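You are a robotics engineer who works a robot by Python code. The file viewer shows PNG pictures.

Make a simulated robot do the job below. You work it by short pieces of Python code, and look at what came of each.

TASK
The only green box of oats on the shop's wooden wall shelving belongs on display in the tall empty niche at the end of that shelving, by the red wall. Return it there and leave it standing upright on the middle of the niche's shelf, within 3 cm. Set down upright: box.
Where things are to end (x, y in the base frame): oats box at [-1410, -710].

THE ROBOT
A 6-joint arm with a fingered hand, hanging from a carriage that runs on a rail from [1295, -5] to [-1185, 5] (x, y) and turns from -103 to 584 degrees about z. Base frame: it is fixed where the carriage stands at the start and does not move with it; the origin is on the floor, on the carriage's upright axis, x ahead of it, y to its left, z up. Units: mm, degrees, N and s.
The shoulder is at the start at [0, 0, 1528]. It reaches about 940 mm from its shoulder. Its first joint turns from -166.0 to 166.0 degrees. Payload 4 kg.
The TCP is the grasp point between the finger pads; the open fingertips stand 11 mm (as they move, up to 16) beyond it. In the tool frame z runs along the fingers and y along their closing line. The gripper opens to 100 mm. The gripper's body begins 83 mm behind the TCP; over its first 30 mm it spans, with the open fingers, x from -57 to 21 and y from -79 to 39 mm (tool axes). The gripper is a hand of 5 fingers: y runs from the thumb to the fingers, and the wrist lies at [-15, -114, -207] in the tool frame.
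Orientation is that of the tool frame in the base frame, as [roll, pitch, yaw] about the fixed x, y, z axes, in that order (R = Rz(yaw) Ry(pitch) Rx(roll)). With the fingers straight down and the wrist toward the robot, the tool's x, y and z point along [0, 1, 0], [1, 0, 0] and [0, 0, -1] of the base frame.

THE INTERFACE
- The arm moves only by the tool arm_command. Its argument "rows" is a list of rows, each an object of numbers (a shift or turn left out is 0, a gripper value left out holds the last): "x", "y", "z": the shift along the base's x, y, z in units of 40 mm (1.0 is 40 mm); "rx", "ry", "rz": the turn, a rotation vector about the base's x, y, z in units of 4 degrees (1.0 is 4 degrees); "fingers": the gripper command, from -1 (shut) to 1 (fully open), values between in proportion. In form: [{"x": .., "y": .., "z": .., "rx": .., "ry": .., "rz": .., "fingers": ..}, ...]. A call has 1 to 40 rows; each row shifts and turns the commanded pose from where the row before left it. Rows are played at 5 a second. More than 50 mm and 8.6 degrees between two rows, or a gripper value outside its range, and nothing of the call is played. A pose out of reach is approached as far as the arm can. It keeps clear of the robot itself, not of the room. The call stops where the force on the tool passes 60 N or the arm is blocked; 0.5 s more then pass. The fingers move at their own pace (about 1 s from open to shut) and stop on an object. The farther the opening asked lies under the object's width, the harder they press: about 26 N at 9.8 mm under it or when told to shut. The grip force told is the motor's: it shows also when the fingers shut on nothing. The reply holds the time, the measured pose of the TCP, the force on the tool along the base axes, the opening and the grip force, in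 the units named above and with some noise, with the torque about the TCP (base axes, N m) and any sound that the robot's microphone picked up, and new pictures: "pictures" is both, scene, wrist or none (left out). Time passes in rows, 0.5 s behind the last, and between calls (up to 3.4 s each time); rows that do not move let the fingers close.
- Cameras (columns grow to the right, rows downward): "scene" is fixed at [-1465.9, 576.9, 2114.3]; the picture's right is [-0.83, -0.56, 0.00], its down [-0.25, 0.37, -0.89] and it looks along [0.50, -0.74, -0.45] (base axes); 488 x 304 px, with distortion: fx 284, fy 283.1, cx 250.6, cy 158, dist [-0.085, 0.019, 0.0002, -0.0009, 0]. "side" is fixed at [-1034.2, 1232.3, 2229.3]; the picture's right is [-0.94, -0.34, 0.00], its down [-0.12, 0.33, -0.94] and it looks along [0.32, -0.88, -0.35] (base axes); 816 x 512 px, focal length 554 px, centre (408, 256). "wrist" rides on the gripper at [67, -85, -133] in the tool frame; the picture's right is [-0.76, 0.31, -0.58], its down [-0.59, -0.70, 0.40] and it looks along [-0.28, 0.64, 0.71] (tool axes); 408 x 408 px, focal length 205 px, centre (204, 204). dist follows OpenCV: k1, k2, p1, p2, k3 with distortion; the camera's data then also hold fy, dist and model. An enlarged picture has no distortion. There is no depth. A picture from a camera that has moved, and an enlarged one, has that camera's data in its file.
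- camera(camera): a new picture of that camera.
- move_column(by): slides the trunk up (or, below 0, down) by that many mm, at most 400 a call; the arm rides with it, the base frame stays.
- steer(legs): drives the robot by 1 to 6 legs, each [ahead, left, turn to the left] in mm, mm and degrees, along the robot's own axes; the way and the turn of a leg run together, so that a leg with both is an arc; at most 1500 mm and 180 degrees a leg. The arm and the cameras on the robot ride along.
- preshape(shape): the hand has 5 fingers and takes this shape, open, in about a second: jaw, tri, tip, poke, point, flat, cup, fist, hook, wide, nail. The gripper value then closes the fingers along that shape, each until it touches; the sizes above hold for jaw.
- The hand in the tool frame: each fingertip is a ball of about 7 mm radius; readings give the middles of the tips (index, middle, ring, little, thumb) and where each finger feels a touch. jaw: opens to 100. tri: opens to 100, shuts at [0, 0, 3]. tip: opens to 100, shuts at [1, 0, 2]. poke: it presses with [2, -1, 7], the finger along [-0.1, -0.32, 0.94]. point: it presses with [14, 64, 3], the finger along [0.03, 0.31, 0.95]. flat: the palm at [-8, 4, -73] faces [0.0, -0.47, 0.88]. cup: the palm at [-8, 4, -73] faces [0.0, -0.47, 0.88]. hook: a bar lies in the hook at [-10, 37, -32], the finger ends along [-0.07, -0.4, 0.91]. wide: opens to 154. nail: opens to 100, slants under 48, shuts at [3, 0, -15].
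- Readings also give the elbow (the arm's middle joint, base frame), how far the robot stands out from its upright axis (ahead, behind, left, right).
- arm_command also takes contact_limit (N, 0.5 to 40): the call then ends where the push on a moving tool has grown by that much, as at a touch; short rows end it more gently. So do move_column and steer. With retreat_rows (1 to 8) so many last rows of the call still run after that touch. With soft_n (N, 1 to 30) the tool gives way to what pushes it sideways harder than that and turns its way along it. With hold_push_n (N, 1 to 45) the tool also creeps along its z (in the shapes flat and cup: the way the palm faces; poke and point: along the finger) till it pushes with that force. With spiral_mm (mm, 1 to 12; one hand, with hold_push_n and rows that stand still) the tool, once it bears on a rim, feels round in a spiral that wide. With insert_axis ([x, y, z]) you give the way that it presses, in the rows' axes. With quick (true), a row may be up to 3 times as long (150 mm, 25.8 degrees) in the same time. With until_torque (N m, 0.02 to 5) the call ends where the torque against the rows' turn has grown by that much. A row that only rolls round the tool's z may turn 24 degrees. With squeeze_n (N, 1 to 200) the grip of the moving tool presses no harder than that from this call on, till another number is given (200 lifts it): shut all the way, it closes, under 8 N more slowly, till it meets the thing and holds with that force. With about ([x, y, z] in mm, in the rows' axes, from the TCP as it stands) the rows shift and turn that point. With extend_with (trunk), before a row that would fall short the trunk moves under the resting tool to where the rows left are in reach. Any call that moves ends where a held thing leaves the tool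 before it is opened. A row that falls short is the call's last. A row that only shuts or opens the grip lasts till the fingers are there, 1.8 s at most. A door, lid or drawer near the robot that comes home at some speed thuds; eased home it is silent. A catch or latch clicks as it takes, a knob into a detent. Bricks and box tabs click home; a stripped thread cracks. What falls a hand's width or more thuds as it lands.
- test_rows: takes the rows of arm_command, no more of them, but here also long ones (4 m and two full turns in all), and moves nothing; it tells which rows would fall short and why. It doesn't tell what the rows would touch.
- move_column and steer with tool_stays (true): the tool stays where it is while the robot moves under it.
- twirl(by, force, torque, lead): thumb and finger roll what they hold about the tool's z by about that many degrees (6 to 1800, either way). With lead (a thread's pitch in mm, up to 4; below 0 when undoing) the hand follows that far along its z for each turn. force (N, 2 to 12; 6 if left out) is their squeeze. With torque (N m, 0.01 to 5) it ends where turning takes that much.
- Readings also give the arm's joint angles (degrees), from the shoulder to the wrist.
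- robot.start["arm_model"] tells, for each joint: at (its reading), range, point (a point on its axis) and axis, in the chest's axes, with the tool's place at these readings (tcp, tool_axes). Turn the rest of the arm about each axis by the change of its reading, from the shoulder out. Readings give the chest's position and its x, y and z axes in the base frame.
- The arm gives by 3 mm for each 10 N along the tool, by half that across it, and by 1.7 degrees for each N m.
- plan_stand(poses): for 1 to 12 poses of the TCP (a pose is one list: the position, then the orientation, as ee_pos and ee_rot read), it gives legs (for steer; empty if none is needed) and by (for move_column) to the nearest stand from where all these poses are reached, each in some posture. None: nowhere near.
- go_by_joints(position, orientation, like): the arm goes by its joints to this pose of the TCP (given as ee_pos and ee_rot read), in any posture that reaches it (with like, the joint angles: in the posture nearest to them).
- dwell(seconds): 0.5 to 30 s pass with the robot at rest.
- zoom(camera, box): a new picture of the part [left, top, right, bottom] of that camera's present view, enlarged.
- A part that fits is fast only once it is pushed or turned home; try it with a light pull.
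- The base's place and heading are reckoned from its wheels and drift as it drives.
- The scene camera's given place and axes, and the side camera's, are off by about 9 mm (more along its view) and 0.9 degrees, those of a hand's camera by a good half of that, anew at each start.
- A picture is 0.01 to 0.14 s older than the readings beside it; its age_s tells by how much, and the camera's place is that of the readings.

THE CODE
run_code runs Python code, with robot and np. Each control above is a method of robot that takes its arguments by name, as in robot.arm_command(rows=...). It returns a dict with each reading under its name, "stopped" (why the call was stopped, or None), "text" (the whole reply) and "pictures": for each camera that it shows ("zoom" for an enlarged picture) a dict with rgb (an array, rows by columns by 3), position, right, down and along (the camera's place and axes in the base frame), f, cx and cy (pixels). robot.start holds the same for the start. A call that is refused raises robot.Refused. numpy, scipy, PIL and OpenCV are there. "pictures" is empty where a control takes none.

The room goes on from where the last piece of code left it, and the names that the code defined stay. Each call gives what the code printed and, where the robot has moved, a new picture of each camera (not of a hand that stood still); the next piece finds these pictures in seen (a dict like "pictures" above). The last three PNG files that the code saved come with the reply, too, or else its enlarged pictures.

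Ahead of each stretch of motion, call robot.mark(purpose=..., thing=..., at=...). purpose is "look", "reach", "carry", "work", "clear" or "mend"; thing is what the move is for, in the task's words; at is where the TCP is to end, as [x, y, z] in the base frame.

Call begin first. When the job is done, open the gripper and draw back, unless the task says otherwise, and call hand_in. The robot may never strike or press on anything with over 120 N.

Request:
begin()

```text
The code runs in /workdir/runs/start0.
time: 0.0
ee_pos: [295.1, -388.8, 980.3]
ee_rot: [-180.0, 0.2, 89.9]
force: [-0.6, 0.2, 0.1]
torque: [-0.02, 0.0, -0.01]
gripper_width: 99.8
grip_force: 0.1
shape: jaw
fingertips: [[5.4, 54.6, 0.4], [-11.0, 56.7, 4.4], [-28.0, 57.4, -0.2], [-43.5, 53.1, -20.8], [-0.4, -57.5, 2.8]]
joint angles: [75.8, 22.0, 0.0, 74.0, -83.6, -54.1, 9.8]
elbow: [45.5, -169.2, 1196.1]
trunk travel left (down, up): [-481.0, 119.0]
robot x, y, heading: [2.9, -2.3, 0.2]
stands out: [367.0, 94.0, 94.0, 460.0]
chest position: [-0.3, 0.9, 1528.8]
chest axes: [[1.0, 0.0, 0.0], [0.0, 1.0, 0.0], [0.0, 0.0, 1.0]]
at 0 s; pictures: scene, wrist, side
```

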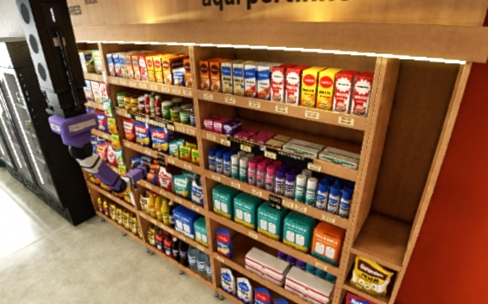

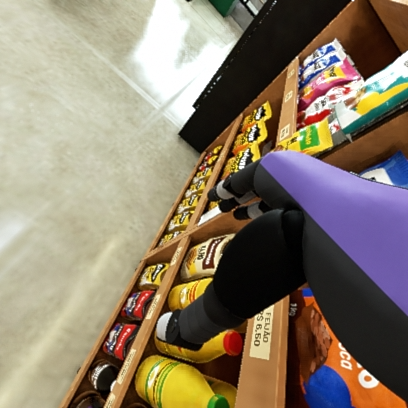

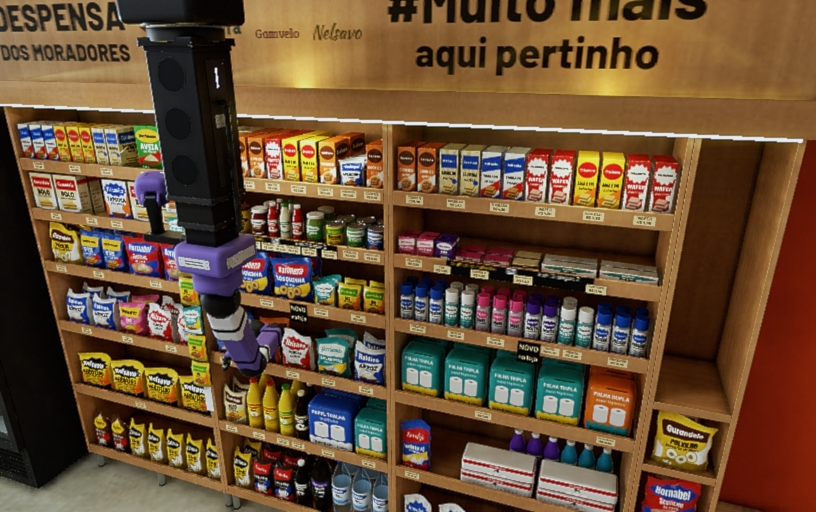

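```python
import json
print(robot.start.keys())
print(robot.start['arm_model'])
from PIL import Image
def sv(p,name,s=1):
    im=Image.fromarray(p['rgb'])
    if s!=1: im=im.resize((int(im.width*s),int(im.height*s)),Image.LANCZOS)
    im.save(name)
def cam(p): return {k:v for k,v in p.items() if k!='rgb'}
for k,p in robot.start['pictures'].items(): print(k,cam(p))
z1=robot.zoom(camera='side',box=[90,100,210,200])['pictures']['zoom']
print(cam(z1),z1['rgb'].shape)
z2=robot.zoom(camera='side',box=[600,300,816,512])['pictures']['zoom']
print(cam(z2),z2['rgb'].shape)
z3=robot.zoom(camera='scene',box=[60,30,160,110])['pictures']['zoom']
print(cam(z3),z3['rgb'].shape)
sv(z1,'z1.png');sv(z2,'z2.png');sv(z3,'z3.png')
```

```text
dict_keys(['stopped', 'text', 'time', 'ee_pos', 'ee_rot', 'force', 'torque', 'gripper_width', 'grip_force', 'shape', 'fingertips', 'joint angles', 'elbow', 'trunk travel left (down, up)', 'robot x, y, heading', 'stands out', 'chest position', 'chest axes', 'pictures', 'arm_model'])
{'at': [75.81, 22.03, 0.0, 73.98, -83.65, -54.11, 9.81], 'range': [[-164.0, 164.0], [-66.0, 124.0], [0.0, 0.0], [2.0, 147.0], [-84.0, 84.0], [-115.0, 115.0], [-172.0, 172.0]], 'point': [[0.0, 0.0, 102.8], [0.0, 0.0, 0.0], [10.2, -40.5, -103.2], [42.6, -168.7, -330.0], [104.5, -413.2, -341.2], [181.9, -402.5, -340.3], [224.0, -402.7, -396.2]], 'axis': [[0.0, 0.0, -1.0], [-0.9695, -0.2451, 0.0], [0.0, 0.0, 0.0], [-0.9695, -0.2451, 0.0], [0.0256, -0.1014, -0.9945], [0.135, -0.9854, 0.1039], [0.6014, -0.0019, -0.7989]], 'slides': [False, False, False, False, False, False, False], 'tcp': [296.0, -388.0, -547.3], 'tool_axes': [[0.0011, 1.0, -0.0015], [1.0, -0.0011, -0.0005], [-0.0005, -0.0015, -1.0]]}
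scene {'position': array([-1465.9,   576.9,  2114.3]), 'right': array([-0.8272, -0.5619,  0.    ]), 'down': array([-0.2541,  0.374 , -0.8919]), 'along': array([ 0.5012, -0.7378, -0.4522]), 'f': 284.0, 'cx': 250.6, 'cy': 158.0, 'fy': 283.1, 'dist': array([-0.085 ,  0.019 ,  0.0002, -0.0009,  0.    ]), 'model': 'radial', 'age_s': 0.079}
wrist {'position': array([ 213.3, -320.9, 1114.3]), 'right': array([ 0.3057, -0.757 ,  0.5774]), 'down': array([-0.7045, -0.5878, -0.3977]), 'along': array([ 0.6405, -0.2851, -0.713 ]), 'f': 205.0, 'cx': 204.0, 'cy': 204.0, 'age_s': 0.033}
side {'position': array([-1034.2,  1232.3,  2229.3]), 'right': array([-0.9414, -0.3373,  0.    ]), 'down': array([-0.1191,  0.3324, -0.9356]), 'along': array([ 0.3156, -0.8808, -0.3531]), 'f': 554.5, 'cx': 408.0, 'cy': 256.0, 'age_s': 0.078}
{'position': array([-1034.2,  1232.3,  2229.3]), 'right': array([-0.9414, -0.3373,  0.    ]), 'down': array([-0.1191,  0.3324, -0.9356]), 'along': array([ 0.3156, -0.8808, -0.3531]), 'f': 2839.3, 'cx': 1729.0, 'cy': 798.7, 'age_s': 0.078} (512, 816, 3)
{'position': array([-1034.2,  1232.3,  2229.3]), 'right': array([-0.9414, -0.3373,  0.    ]), 'down': array([-0.1191,  0.3324, -0.9356]), 'along': array([ 0.3156, -0.8808, -0.3531]), 'f': 1339.3, 'cx': -169.4, 'cy': -106.3, 'age_s': 0.078} (512, 816, 3)
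{'position': array([-1465.9,   576.9,  2114.3]), 'right': array([-0.8272, -0.5619,  0.    ]), 'down': array([-0.2541,  0.374 , -0.8919]), 'along': array([ 0.5012, -0.7378, -0.4522]), 'f': 1010.5, 'cx': 763.7, 'cy': 481.4, 'age_s': 0.079} (308, 488, 3)
at 0 s; pictures: z1.png, z2.png, z3.png
```

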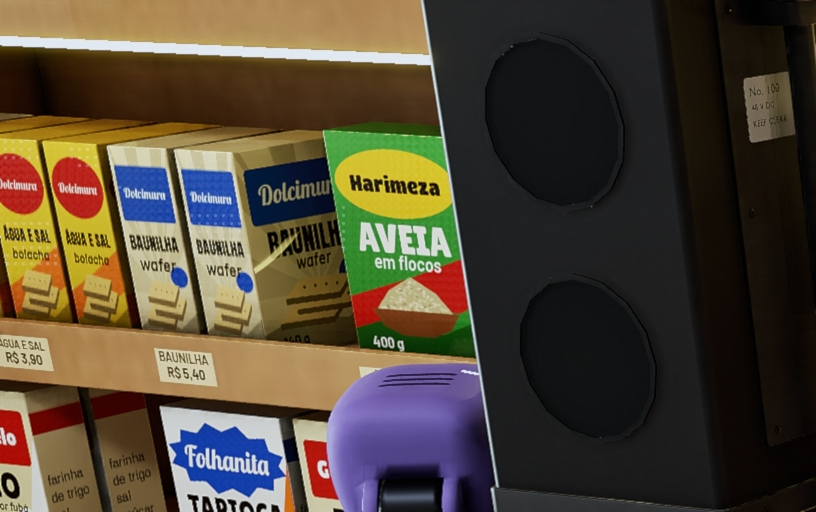

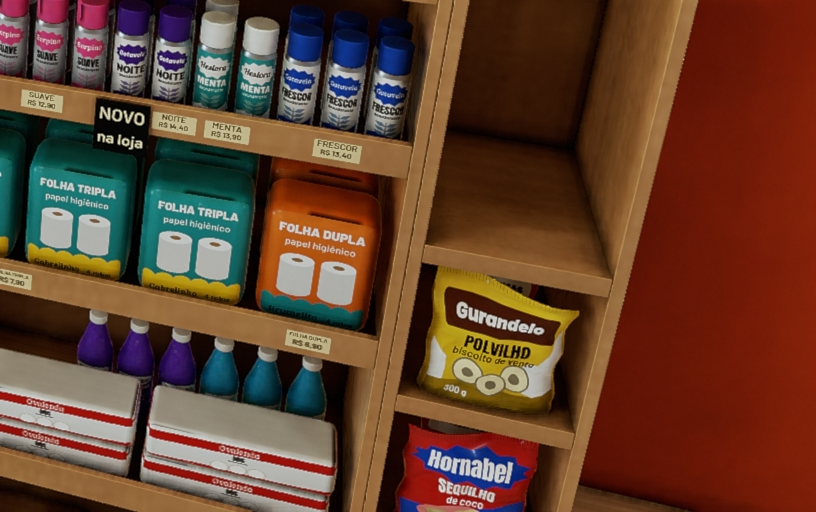

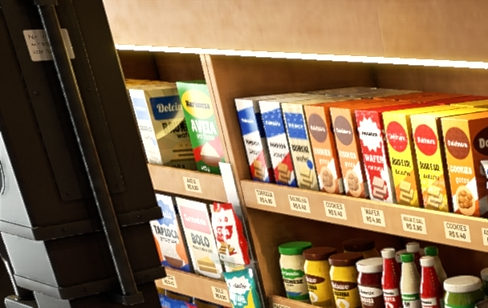

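```python
za=robot.zoom(camera='scene',box=[70,38,118,86])['pictures']['zoom']
print(cam(za),za['rgb'].shape)
zb=robot.zoom(camera='scene',box=[330,190,440,300])['pictures']['zoom']
print(cam(zb),zb['rgb'].shape)
zc=robot.zoom(camera='side',box=[100,105,200,185])['pictures']['zoom']
print(cam(zc),zc['rgb'].shape)
sv(za,'za.png',2.5);sv(zb,'zb.png',2.5);sv(zc,'zc.png',1.5)
```

```text
{'position': array([-1465.9,   576.9,  2114.3]), 'right': array([-0.8272, -0.5619,  0.    ]), 'down': array([-0.2541,  0.374 , -0.8919]), 'along': array([ 0.5012, -0.7378, -0.4522]), 'f': 1674.5, 'cx': 1200.8, 'cy': 743.7, 'age_s': 0.079} (308, 488, 3)
{'position': array([-1465.9,   576.9,  2114.3]), 'right': array([-0.8272, -0.5619,  0.    ]), 'down': array([-0.2541,  0.374 , -0.8919]), 'along': array([ 0.5012, -0.7378, -0.4522]), 'f': 739.0, 'cx': -121.6, 'cy': -84.3, 'age_s': 0.079} (308, 488, 3)
{'position': array([-1034.2,  1232.3,  2229.3]), 'right': array([-0.9414, -0.3373,  0.    ]), 'down': array([-0.1191,  0.3324, -0.9356]), 'along': array([ 0.3156, -0.8808, -0.3531]), 'f': 3549.1, 'cx': 2059.2, 'cy': 966.4, 'age_s': 0.078} (512, 816, 3)
at 0 s; pictures: za.png, zb.png, zc.png
```

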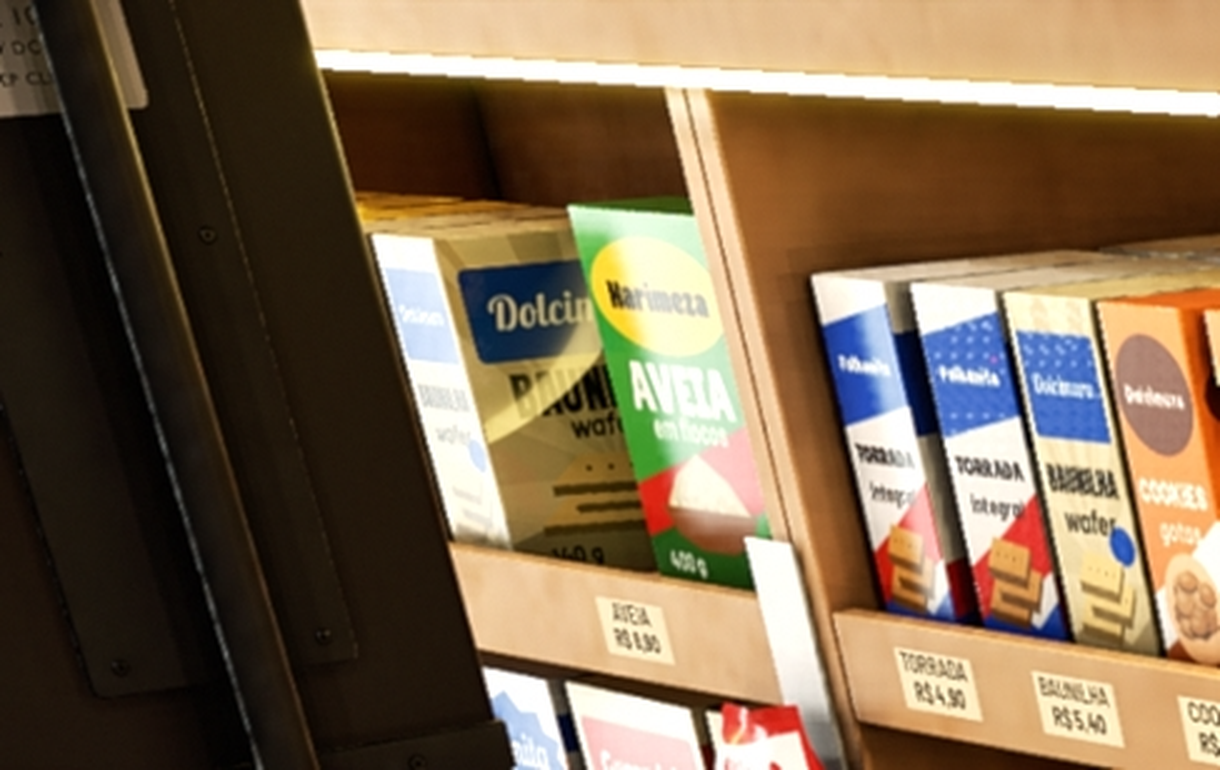

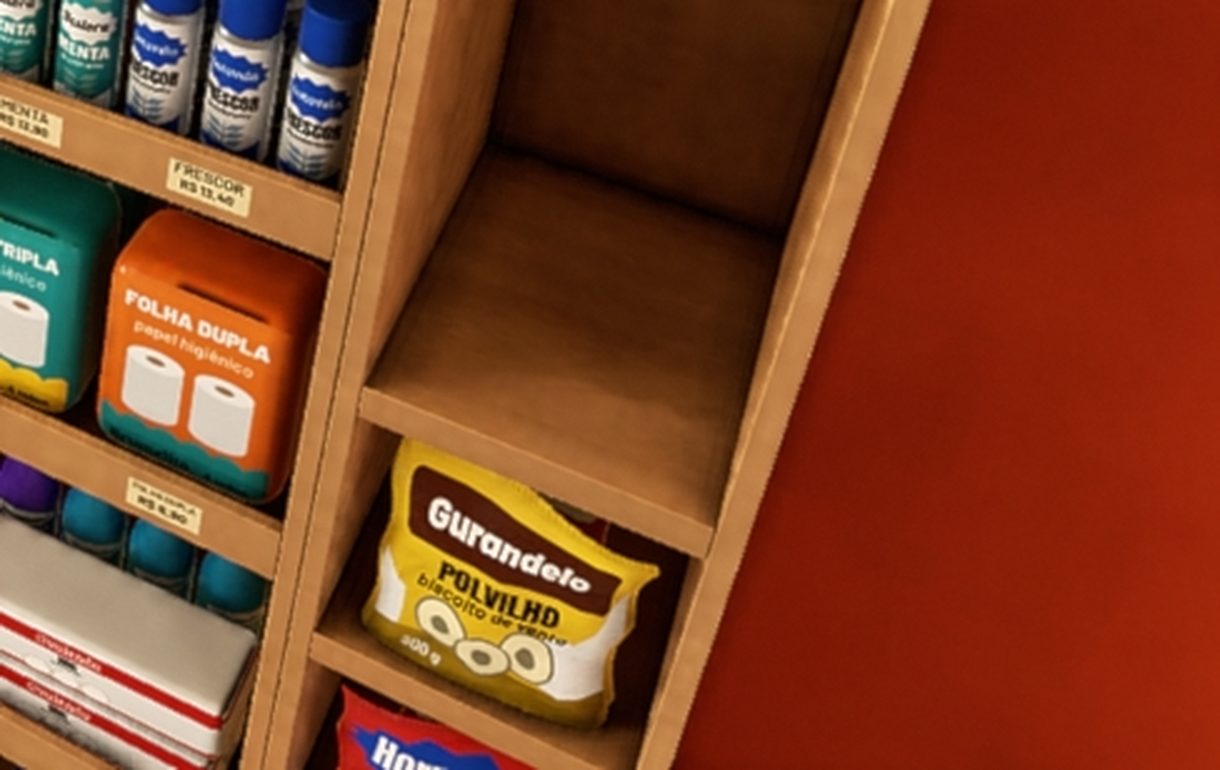

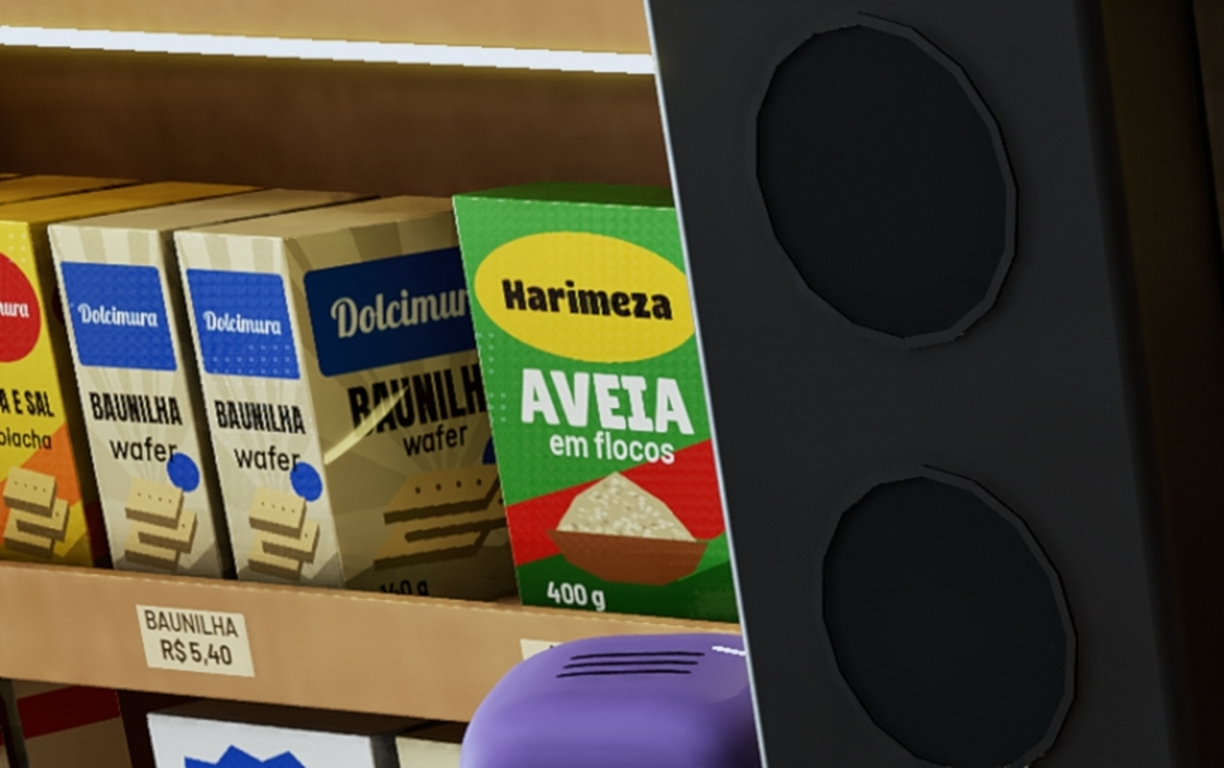

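```python
def ray(p,u,v):
    d=p['along']+p['right']*(u-p['cx'])/p['f']+p['down']*(v-p['cy'])/p.get('fy',p['f'])
    return np.array(p['position'],float),d/np.linalg.norm(d)
def tri(*rays):
    A=np.zeros((3,3));b=np.zeros(3)
    for o,d in rays:
        M=np.eye(3)-np.outer(d,d);A+=M;b+=M@o
    X=np.linalg.solve(A,b)
    return X.round(1),[round(float(np.linalg.norm(np.cross(X-o,d))),1) for o,d in rays]
print('box TL',tri(ray(za,569/2.5,206/2.5),ray(zc,454/1.5,196/1.5)))
print('box BL',tri(ray(za,661/2.5,574/2.5),ray(zc,523/1.5,604/1.5)))
print('wafer TR',tri(ray(za,432/2.5,238/2.5),ray(zc,284/1.5,239/1.5)))
print('niche FL',tri(ray(zb,364/2.5,386/2.5),ray(z2,424,245)))
print('niche FR',tri(ray(zb,714/2.5,530/2.5),ray(z2,612,279)))
print('niche2 FL',tri(ray(zb,315/2.5,633/2.5),ray(z2,398,394)))
zd=robot.zoom(camera='side',box=[190,230,330,400])['pictures']['zoom']
ze=robot.zoom(camera='scene',box=[45,110,165,210])['pictures']['zoom']
zf=robot.zoom(camera='side',box=[0,0,408,256])['pictures']['zoom']
sv(zd,'zd.png',1.5);sv(ze,'ze.png',2.5);sv(zf,'zf.png',1.5)
```

```text
box TL (array([ 872.5, -632.1, 1907.4]), [9.2, 9.2])
box BL (array([ 875.9, -634.9, 1723.5]), [10.3, 10.3])
wafer TR (array([ 924.5, -585. , 1892.7]), [9.0, 9.0])
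niche FL (array([-1293.3,  -584.5,  1071.5]), [5.1, 5.1])
niche FR (array([-1534.6,  -583.3,  1073.5]), [6.1, 6.1])
niche2 FL (array([-1296.5,  -577. ,   809.3]), [7.3, 7.3])
at 0 s; pictures: zd.png, ze.png, zf.png
```

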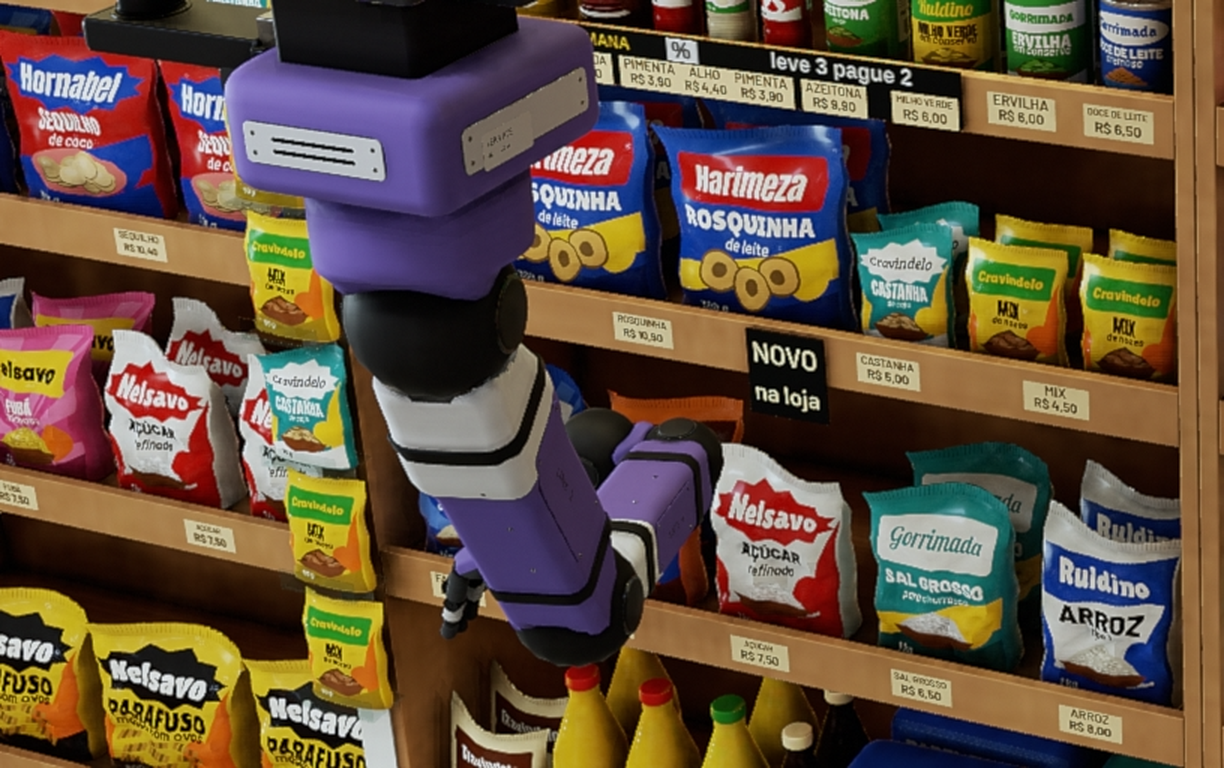

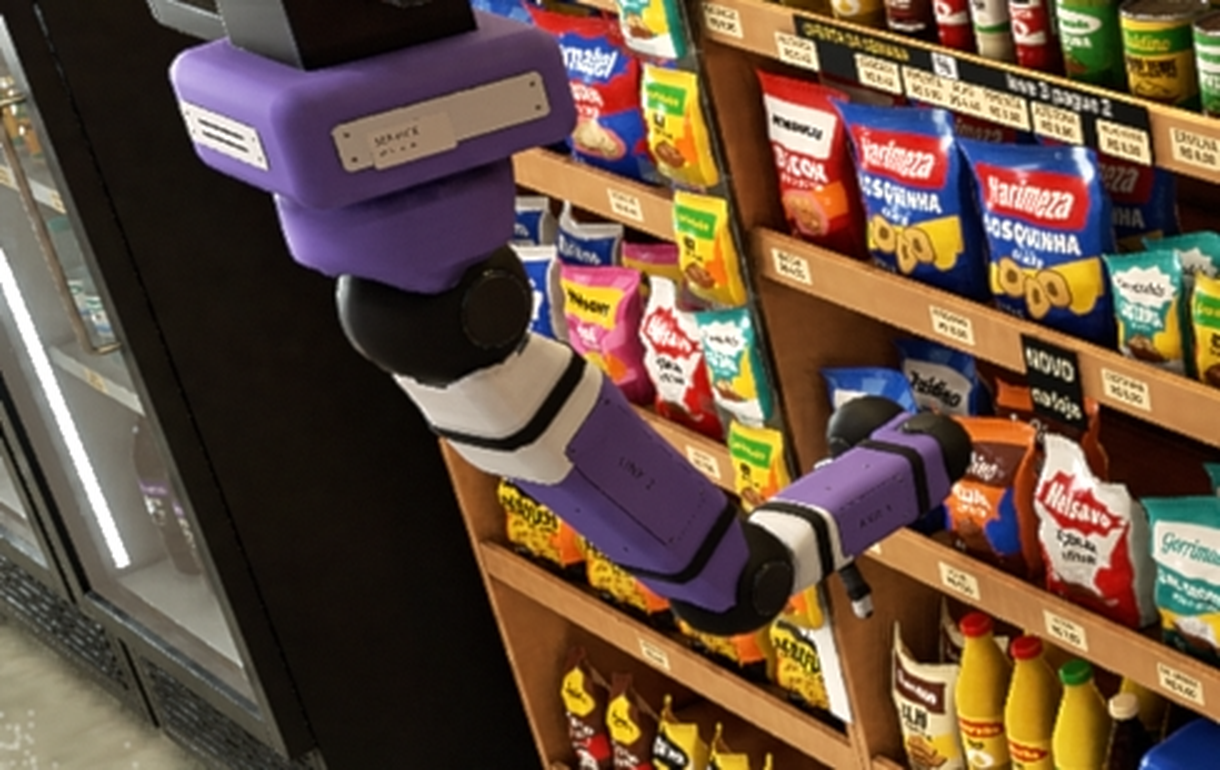

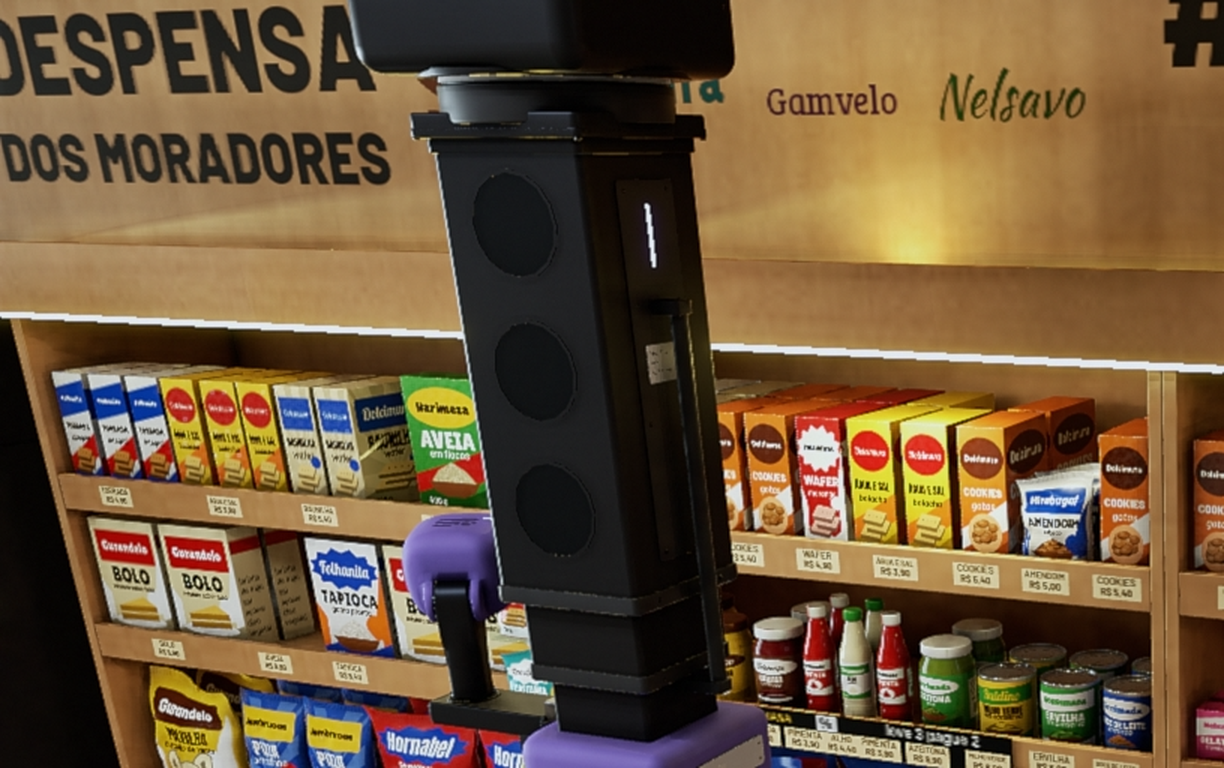

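```python
import cv2
def proj(p,X):
    X=np.asarray(X,float);d=X-p['position']
    z=d@p['along']
    return np.stack([p['cx']+p['f']*(d@p['right'])/z,p['cy']+p.get('fy',p['f'])*(d@p['down'])/z],-1),z
def tiles(camera,W,H,w,h,x0=0,y0=0):
    out=[]
    for y in np.arange(y0,H-h*0.3,h*0.85):
        for x in np.arange(x0,W-w*0.3,w*0.85):
            b=[int(min(x,W-w)),int(min(y,H-h))];b+=[b[0]+w,b[1]+h]
            out.append(robot.zoom(camera=camera,box=b)['pictures']['zoom'])
    return out
Tside=tiles('side',816,512,272,170,0,80)
Tscene=tiles('scene',488,304,130,82,40,20)
print(len(Tside),len(Tscene))
X0,X1,Z0,Z1,RES=1600,-1700,2100,200,2.0
def ortho(T,y=-578,X0=X0,X1=X1,Z0=Z0,Z1=Z1,RES=RES):
    xs=np.arange(X0,X1,-RES);zs=np.arange(Z0,Z1,-RES)
    G=np.stack([np.tile(xs,(len(zs),1)),np.full((len(zs),len(xs)),y),np.tile(zs[:,None],(1,len(xs)))],-1)
    out=np.zeros(G.shape,np.uint8);best=np.zeros(G.shape[:2])
    for p in T:
        uv,z=proj(p,G);h,w=p['rgb'].shape[:2]
        m=np.minimum(np.minimum(uv[...,0],w-uv[...,0]),np.minimum(uv[...,1],h-uv[...,1]))*(z>0)
        im=cv2.remap(p['rgb'],(uv[...,0]-0.5).astype('f4'),(uv[...,1]-0.5).astype('f4'),cv2.INTER_LINEAR)
        k=m>best;out[k]=im[k];best[k]=m[k]
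    return out
Oside=ortho(Tside);Oscene=ortho(Tscene)
W0=robot.start['pictures']['wrist']
Tw0=[robot.zoom(camera='wrist',box=b)['pictures']['zoom'] for b in ([150,0,408,258],[150,150,408,408],[50,200,258,408])]
Ow=ortho(Tw0)
Image.fromarray(Oside).save('o1.png');Image.fromarray(Oscene).save('o2.png');Image.fromarray(Ow).save('o3.png')
```

```text
12 16
at 0 s; pictures: o1.png, o2.png, o3.png
```

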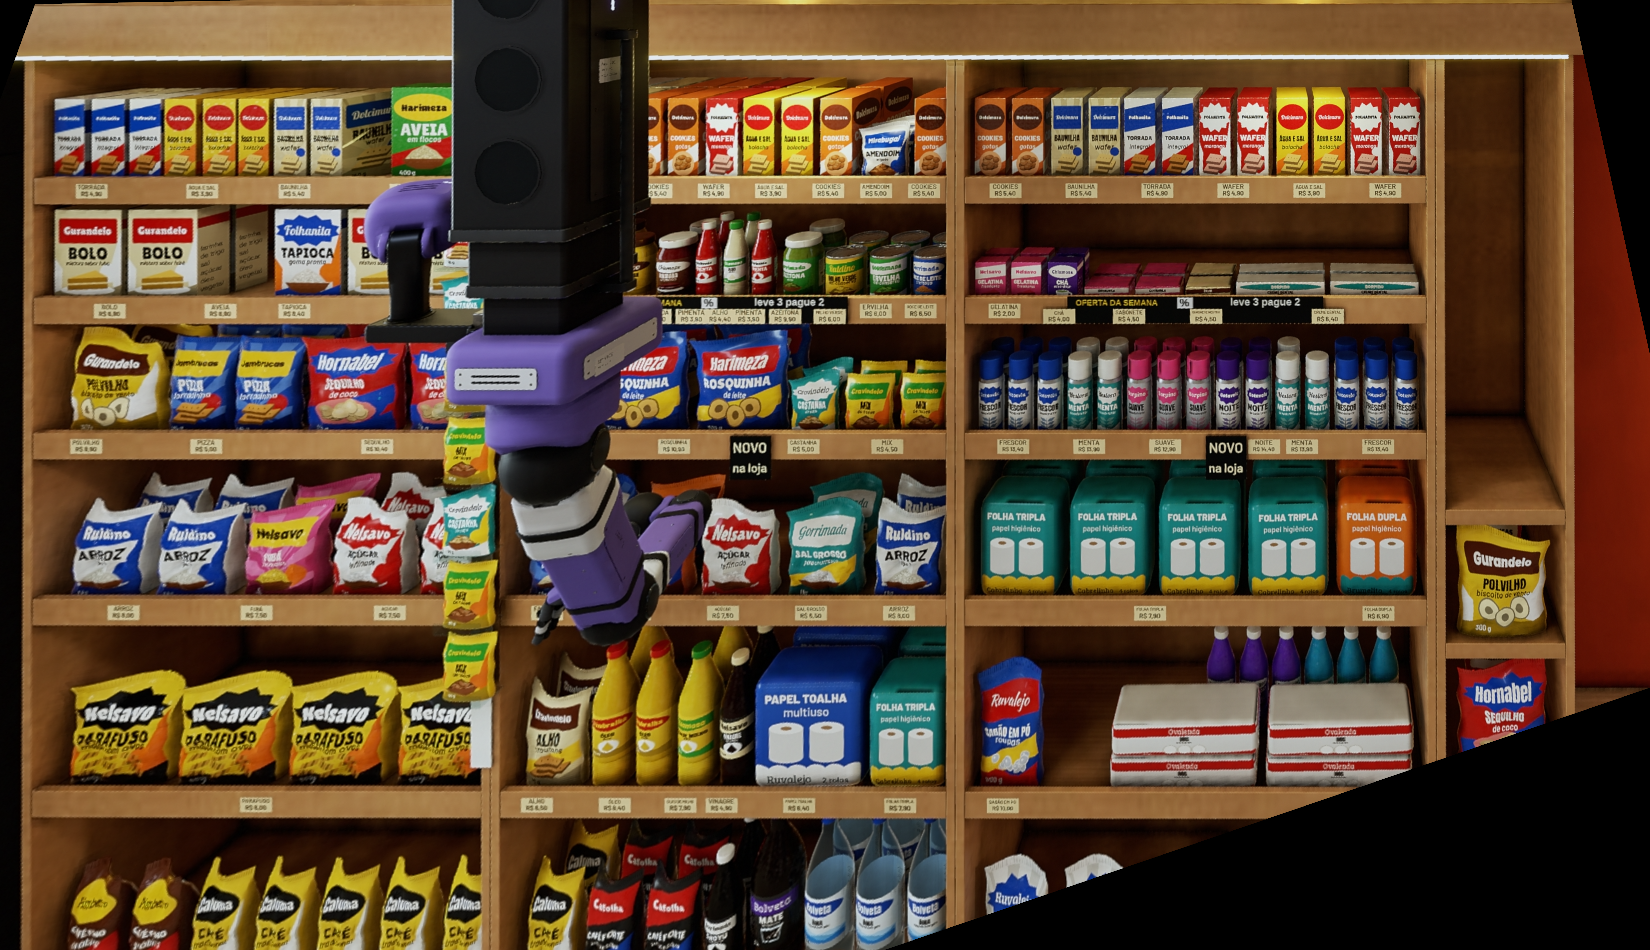

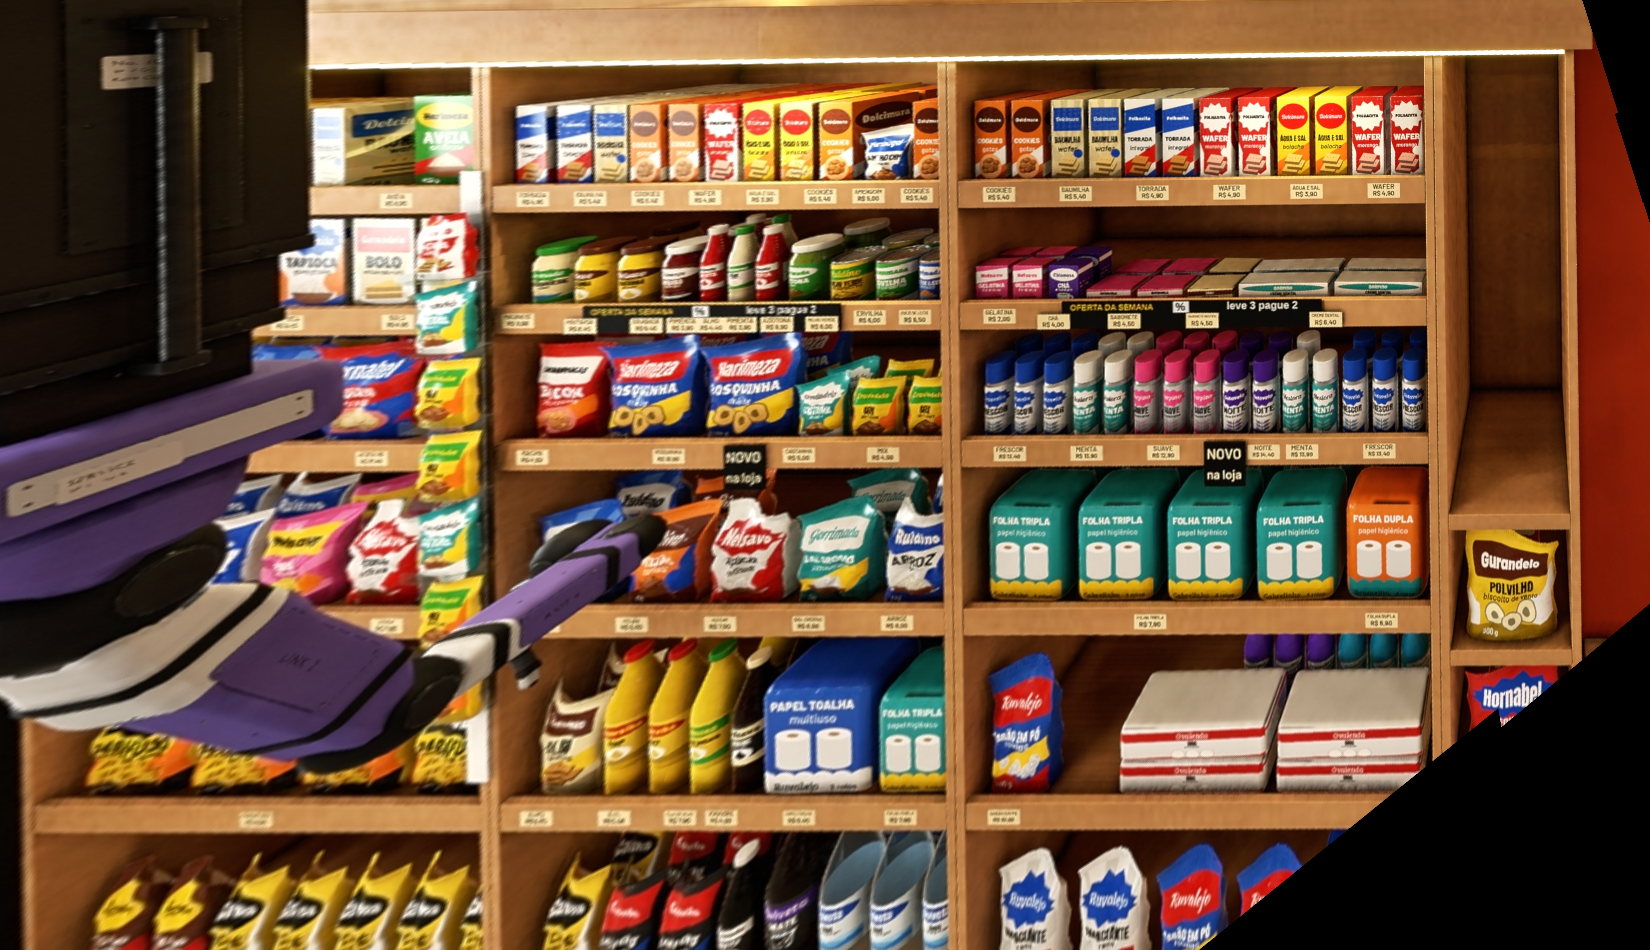

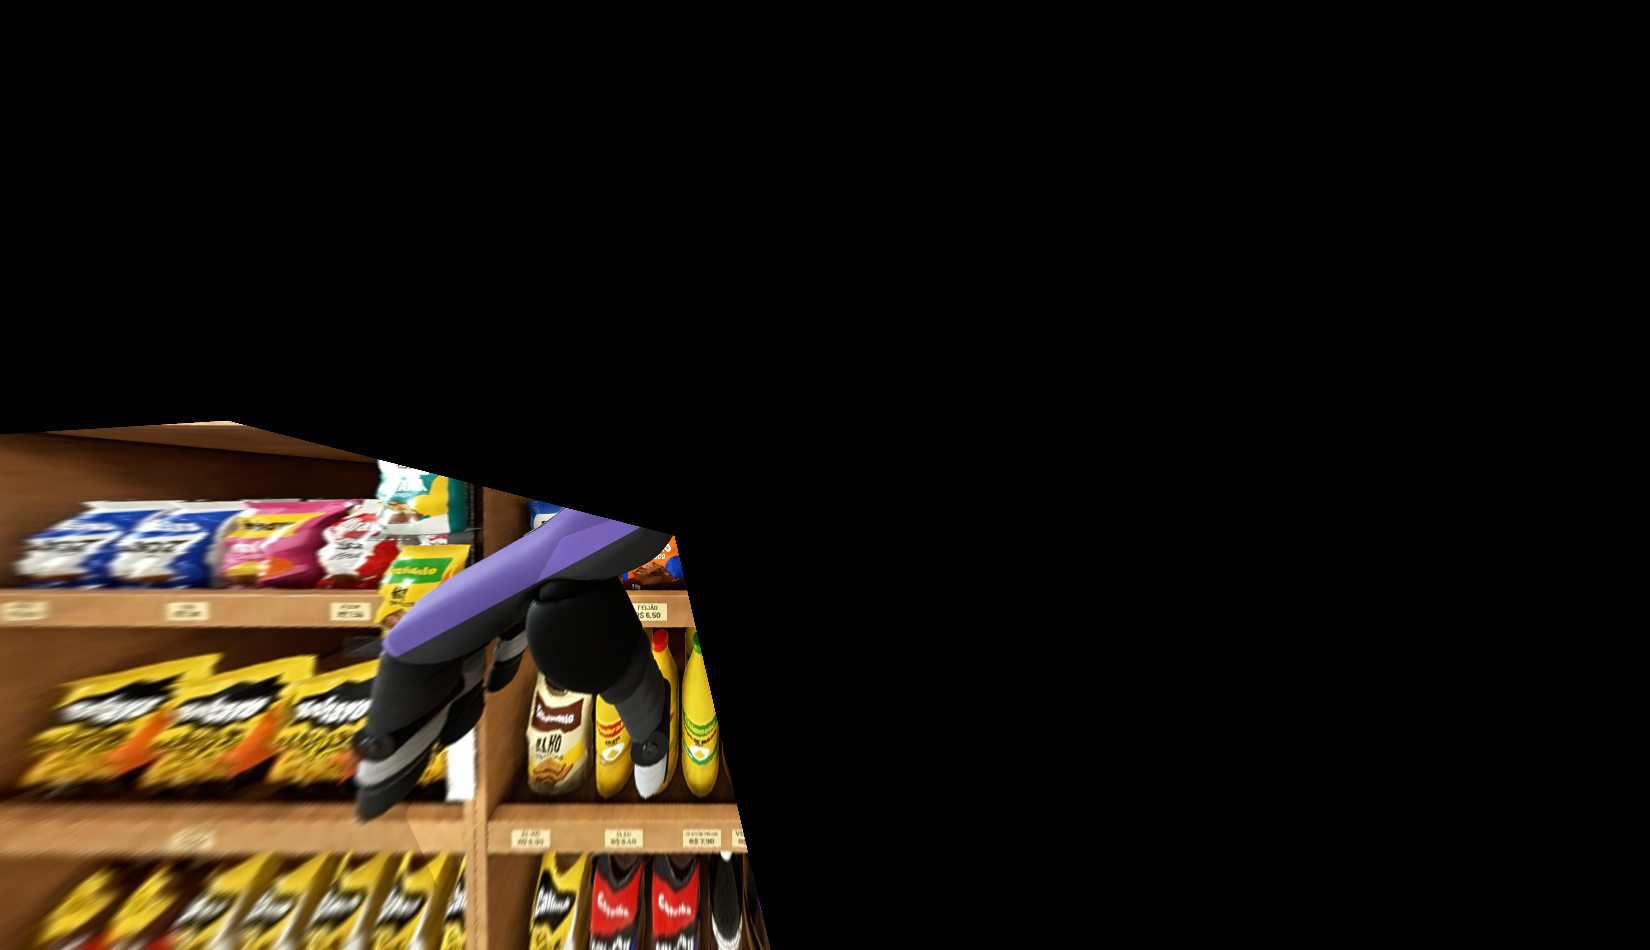

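```python
from scipy.optimize import least_squares
from scipy.spatial.transform import Rotation as Rot
S0=robot.start['pictures']
def o2w(u,v,y=-578): return np.array([X0-u*RES,y,Z0-v*RES])
N=None
tags=[(0,(92,191),N,N),(0,(201,191),N,N),(0,(294,191),N,N),(0,N,(396,200),N),(0,(713,190),(705,197),N),(0,(771,190),(763,196),N),(0,(828,190),(820,196),N),(0,(876,190),(868,195),N),(0,(923,190),(917,195),N),(0,(1005,190),(998,194),N),(0,(1081,190),(1075,193),N),(0,(1157,190),(1152,193),N),(0,(1233,190),(1229,192),N),(0,(1309,190),(1306,191),N),(0,(1385,190),(1383,190),N),
(1,(107,311),N,N),(1,(220,311),N,N),(1,(294,311),(287,323),N),(1,(876,311),(868,317),N),(1,(920,311),(914,317),N),(1,(1004,310),(1000,316),N),
(2,(86,446),N,N),(2,(205,446),N,N),(2,(377,446),(371,458),N),(2,(674,446),(668,456),N),(2,(804,446),(798,455),N),(2,(887,446),(882,454),N),(2,(1013,446),(1010,453),N),(2,(1089,446),(1086,453),N),(2,(1164,446),(1162,452),N),(2,(1301,446),(1301,451),N),(2,(1378,446),(1379,451),N),
(3,(124,612),N,(25,610)),(3,(256,612),N,(187,611)),(3,(390,612),(386,626),(350,611)),(3,N,(630,624),(647,611)),(3,(722,612),(719,623),N),(3,(811,612),(809,623),N),(3,(899,612),(898,623),N),(3,(1150,612),(1150,621),N),(3,(1378,612),(1381,619),N),
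(4,(256,805),(255,819),(192,840)),(4,(537,805),(533,818),(530,838)),(4,(614,805),(613,818),(623,838)),(4,(680,805),(679,818),(701,838)),(4,(721,805),(720,818),N),(4,(798,805),(798,817),N),(4,(899,805),(899,817),N),(4,(1002,805),(1003,816),N)]
names=['side','scene','wrist']
def unit(v): return v/np.linalg.norm(v)
obs=[]
for i,t in enumerate(tags):
    for c in range(3):
        if t[1+c] is not None: obs.append((i,c,unit(o2w(*t[1+c])-S0[names[c]]['position'])))
# niche front corners (rays)
nobs=[(0,0,ray(z2,424,245)[1]),(0,1,ray(zb,364/2.5,386/2.5)[1]),(1,0,ray(z2,612,279)[1]),(1,1,ray(zb,714/2.5,530/2.5)[1])]
def unpack(x): return x[:18].reshape(3,6),x[18],x[19],x[20:25],x[25:28],x[28:]
def res(x):
    C,y0,sl,zr,ni,xs=unpack(x);r=[]
    for c in range(3):
        k=0.55 if c==2 else 1
        r+=list(C[c,:3]/(6*k))+list(C[c,3:]/(0.55*k))
    Rs=[Rot.from_rotvec(np.radians(C[c,3:])).as_matrix() for c in range(3)]
    def e(P,c,d,s):
        o=S0[names[c]]['position']+C[c,:3];return list(np.cross(unit(P-o),Rs[c]@d)/s)
    for i,c,d in obs:
        P=np.array([xs[i],y0+sl*xs[i],zr[tags[i][0]]]);r+=e(P,c,d,[0.0006,0.001,0.002][c])
    for i,c,d in nobs:
        P=np.array([ni[i],y0+sl*ni[i],ni[2]]);r+=e(P,c,d,0.002)
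    r.append(((ni[0]+ni[1])/2+1410)/3.5); r.append((sl+0.004)/0.004)
    return np.array(r)
x0=np.r_[np.zeros(18),-570,0,[1720,1480,1208,876,490],[-1293,-1534,1072],[o2w(*(t[1] or t[2]))[0] for t in tags]]
sol=least_squares(res,x0,x_scale='jac')
C,y0,sl,zr,ni,xs=unpack(sol.x)
np.set_printoptions(suppress=True,precision=2,linewidth=160)
print(C,y0,sl*1000,zr,ni,sol.cost,len(sol.fun))
cov=np.linalg.inv(sol.jac.T@sol.jac);print(np.sqrt(np.diag(cov))[18:32])
def fix(p,c):
    R=Rot.from_rotvec(np.radians(C[c,3:])).as_matrix();q=dict(p)
    q['position']=p['position']+C[c,:3]
    for k in('right','down','along'):q[k]=R@p[k]
    return q
def onY(r,y): o,d=r;return (o+d*(y-o[1])/d[1]).round(1)
def onZ(r,z): o,d=r;return (o+d*(z-o[2])/d[2]).round(1)
A=fix(za,1);B=fix(zc,0)
print('box TL',tri(ray(A,569/2.5,206/2.5),ray(B,454/1.5,196/1.5)))
print('wafer TR',tri(ray(A,432/2.5,238/2.5),ray(B,284/1.5,239/1.5)))
print('wafer TL',tri(ray(A,372/2.5,235/2.5),ray(B,174/1.5,233/1.5)))
print('400g',tri(ray(A,688/2.5,565/2.5),ray(B,576/1.5,595/1.5)))
print('heap',tri(ray(A,694/2.5,455/2.5),ray(B,617/1.5,472/1.5)))
yf=y0+sl*700
for n,uv in dict(upL=(666,90),upR=(706,92),lipT=(600,565),lipB=(600,676),stripTL=(745,538),stripTR=(790,542),led=(690,88)).items(): print(n,onY(ray(A,uv[0]/2.5,uv[1]/2.5),yf))
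```

```text
[[-4.82  2.76  2.52 -0.11 -0.05 -0.12]
 [-0.9   0.4  -0.16  0.01 -0.68  0.13]
 [-1.04 -0.96 -0.71  0.3   0.19 -0.34]] -528.6924297962648 -3.29184968734848 [1740.48 1506.32 1243.41  920.9   547.11] [-1291.27 -1522.49  1120.28] 11.282392192866343 317
[3.62 0.   2.93 2.92 3.   3.31 4.14 3.18 3.37 3.86 7.7  6.96 6.38 7.93]
box TL (array([ 829.3, -600.9, 1929.8]), [0.3, 0.3])
wafer TR (array([ 879.9, -554.4, 1915.7]), [0.3, 0.3])
wafer TL (array([ 943. , -555.7, 1914.7]), [0.2, 0.2])
400g (array([ 796.9, -599.1, 1757.4]), [0.7, 0.7])
heap (array([ 760.1, -596.8, 1814.7]), [0.4, 0.4])
upL [ 582.3 -531.  1994.4]
upR [ 548.9 -531.  1994.5]
lipT [ 750.2 -531.  1770.3]
lipB [ 778.7 -531.  1713. ]
stripTL [ 607.4 -531.  1794.9]
stripTR [ 568.  -531.  1796.3]
led [ 561.5 -531.  1995.8]
at 0 s; pictures: none, as the robot has not moved
```

```python
A2=fix(zb,1);B2=fix(z2,0)
print('niche BR',onZ(ray(B2,575,148),1120.3),'BL',onZ(ray(A2,492/2.5,143/2.5),1120.3))
print('niche FL',onZ(ray(B2,424,245),1120.3),'FR',onZ(ray(B2,612,279),1120.3))
for n,uv in dict(TL=(454,196),TRseen=(677,209),BLseen=(523,604)).items(): print(n,onY(ray(B,uv[0]/1.5,uv[1]/1.5),-600))
print('box top back-left',onZ(ray(B,535/1.5,182/1.5),1929.8),onZ(ray(B,672/1.5,188/1.5),1929.8),onZ(ray(B,677/1.5,209/1.5),1929.8))
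for uv in [(569,206),(693,214),(655,197),(690,198)]: print(onZ(ray(A,uv[0]/2.5,uv[1]/2.5),1929.8))
print('ellipse',onY(ray(A,590/2.5,285/2.5),-600),onY(ray(A,722/2.5,305/2.5),-597))
AM=robot.start['arm_model']
idx=[0,1,3,4,5,6]
def fk(q,chest=np.zeros(3),head=0,pts=False):
    R=np.eye(3);t=np.zeros(3);P=[]
    for k,i in enumerate(idx):
        a=np.array(AM['axis'][i]);p=np.array(AM['point'][i])
        P.append(R@p+t)
        Ri=Rot.from_rotvec(unit(a)*np.radians(q[k]-AM['at'][i])).as_matrix()
        t=t+R@(p-Ri@p);R=R@Ri
    H=Rot.from_euler('z',head,degrees=True).as_matrix()
    pos=H@(R@np.array(AM['tcp'])+t)+chest;Rt=H@R@np.array(AM['tool_axes']).T
    if pts: return pos,Rt,np.array(P)@H.T+chest
    return pos,Rt
lo=np.array([AM['range'][i][0] for i in idx]);hi=np.array([AM['range'][i][1] for i in idx])
q0=np.array([AM['at'][i] for i in idx])
print(fk(np.zeros(6),pts=True))
def ik(pos,Rt,chest,head,qi):
    def f(q):
        p,R=fk(q,chest,head);return np.r_[(p-pos),300*Rot.from_matrix(R@Rt.T).as_rotvec()]
    s=least_squares(f,np.clip(qi,lo+1e-3,hi-1e-3),bounds=(lo,hi),max_nfev=60)
    return s.x,np.sqrt(2*s.cost)
def ikall(pos,Rt,chest,head,n=25):
    rng=np.random.default_rng(0);out=[]
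    for _ in range(n):
        q,e=ik(pos,Rt,chest,head,rng.uniform(lo,hi))
        if e<1 and not any(np.abs(q-o).max()<2 for o in out): out.append(q)
    return out
zg=robot.zoom(camera='side',box=[120,40,260,300])['pictures']['zoom']
sv(zg,'zg.png',1.5)
```

```text
niche BR [-1526.2  -878.1  1120.3] BL [-1298.2  -873.8  1120.3]
niche FL [-1288.9  -523.   1120.3] FR [-1521.5  -524.8  1120.3]
TL [ 828.3 -600.  1930.3]
TRseen [ 707.3 -600.  1930. ]
BLseen [ 828.7 -600.  1751.7]
box top back-left [ 834.  -652.2 1929.8] [ 761.6 -656.  1929.8] [ 708.4 -601.2 1929.8]
[ 825.5 -598.9 1929.8]
[ 722.6 -605.6 1929.8]
[ 836.2 -649.3 1929.8]
[ 813.3 -655.  1929.8]
ellipse [ 826.5 -600.  1892.1] [ 700.  -597.  1889.4]
(array([ -33.42,   14.96, -932.94]), array([[-0. ,  0.8, -0.6],
       [ 1. , -0. , -0. ],
       [-0. , -0.6, -0.8]]), array([[   0.  ,    0.  ,  102.8 ],
       [   0.  ,    0.  ,    0.  ],
       [  37.51,   -0.05, -371.17],
       [  -0.03,    0.04, -620.83],
       [  -0.05,    0.04, -698.97],
       [  -0.05,   -0.04, -768.95]]))
at 0 s; pictures: zg.png
```

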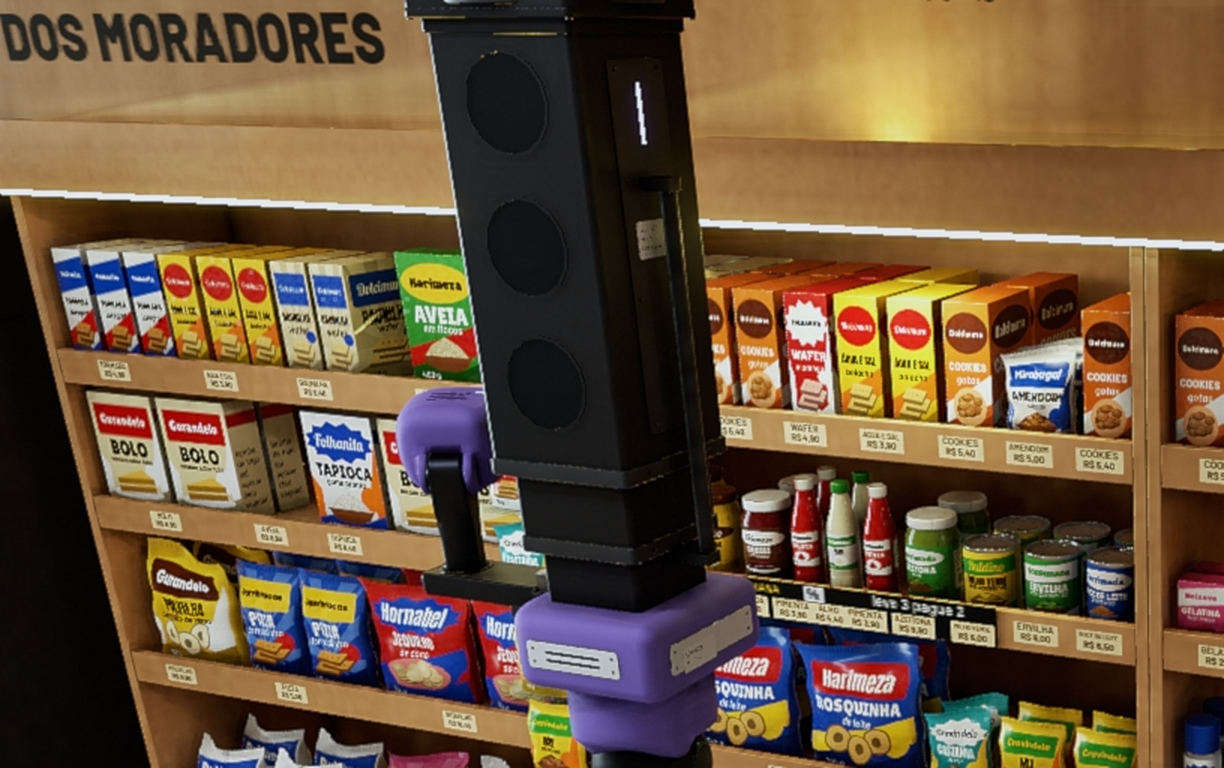

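```python
def oray(c,u,v):
    o=S0[names[c]]['position'];d=unit(o2w(u,v)-o)
    return o+C[c,:3],Rot.from_rotvec(np.radians(C[c,3:])).as_matrix()@d
print('bag TL',tri(oray(0,444,562),oray(1,421,583),oray(2,386,548)))
print('bag TR',tri(oray(0,494,559),oray(1,479,577),oray(2,470,546)))
print('novo1',tri(oray(0,750,448),oray(1,743,458)),tri(oray(0,750,468),oray(1,743,480)))
print('novo2',tri(oray(0,1226,448),oray(1,1224,454)),tri(oray(0,1226,468),oray(1,1224,475)))
print('header',tri(oray(0,1583,55),oray(1,1592,48)), 'led end',tri(oray(0,1568,57),oray(1,1564,52)))
def Rtool(yaw=0,pitch=0,up=True):
    R=np.array([[0,0,1],[-1,0,0],[0,-1,0]],float).T if up else np.array([[0,0,-1],[1,0,0],[0,-1,0]],float).T
    return Rot.from_euler('z',yaw,degrees=True).as_matrix()@Rot.from_euler('x',pitch,degrees=True).as_matrix()@R
for up in (True,False):
  for xc in (500,650,800,950,1100,1250):
    for nm,P in (('grasp',(763,-630,1850)),('out',(763,-410,1890))):
        print(up,xc,nm,[q.round(0) for q in ikall(np.array(P),Rtool(0,0,up),np.array([xc,-3,1645]),0,12)])
```

```text
bag TL (array([ 625.3, -497.5, 1037.9]), [2.7, 1.8, 1.0])
bag TR (array([ 544.1, -513.7, 1032.9]), [2.3, 2.5, 1.4])
novo1 (array([  58.1, -524.6, 1241.8]), [0.2, 0.2]) (array([  57.6, -524.1, 1201.8]), [1.6, 1.6])
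novo2 (array([-865. , -522.2, 1241.6]), [0.2, 0.2]) (array([-865.3, -520.7, 1203.3]), [0.2, 0.2])
header (array([-1582.7,  -600.6,  1996.1]), [4.0, 4.0]) led end (array([-1520.4,  -488.6,  2003.6]), [0.6, 0.6])
True 500 grasp []
True 500 out []
True 650 grasp []
True 650 out []
True 800 grasp []
True 800 out []
True 950 grasp []
True 950 out []
True 1100 grasp [array([111.,  70.,  96.,  50., -69.,  42.])]
True 1100 out [array([ 133.,   70.,  128.,   19., -109.,   72.])]
True 1250 grasp [array([133.,  73.,  77., -12., -59., 101.])]
True 1250 out []
False 500 grasp [array([ 80.,  78.,  95., -77., -62., -14.])]
False 500 out []
False 650 grasp []
False 650 out []
False 800 grasp []
False 800 out []
False 950 grasp []
False 950 out []
False 1100 grasp []
False 1100 out []
False 1250 grasp []
False 1250 out []
at 0 s; pictures: none, as the robot has not moved
```

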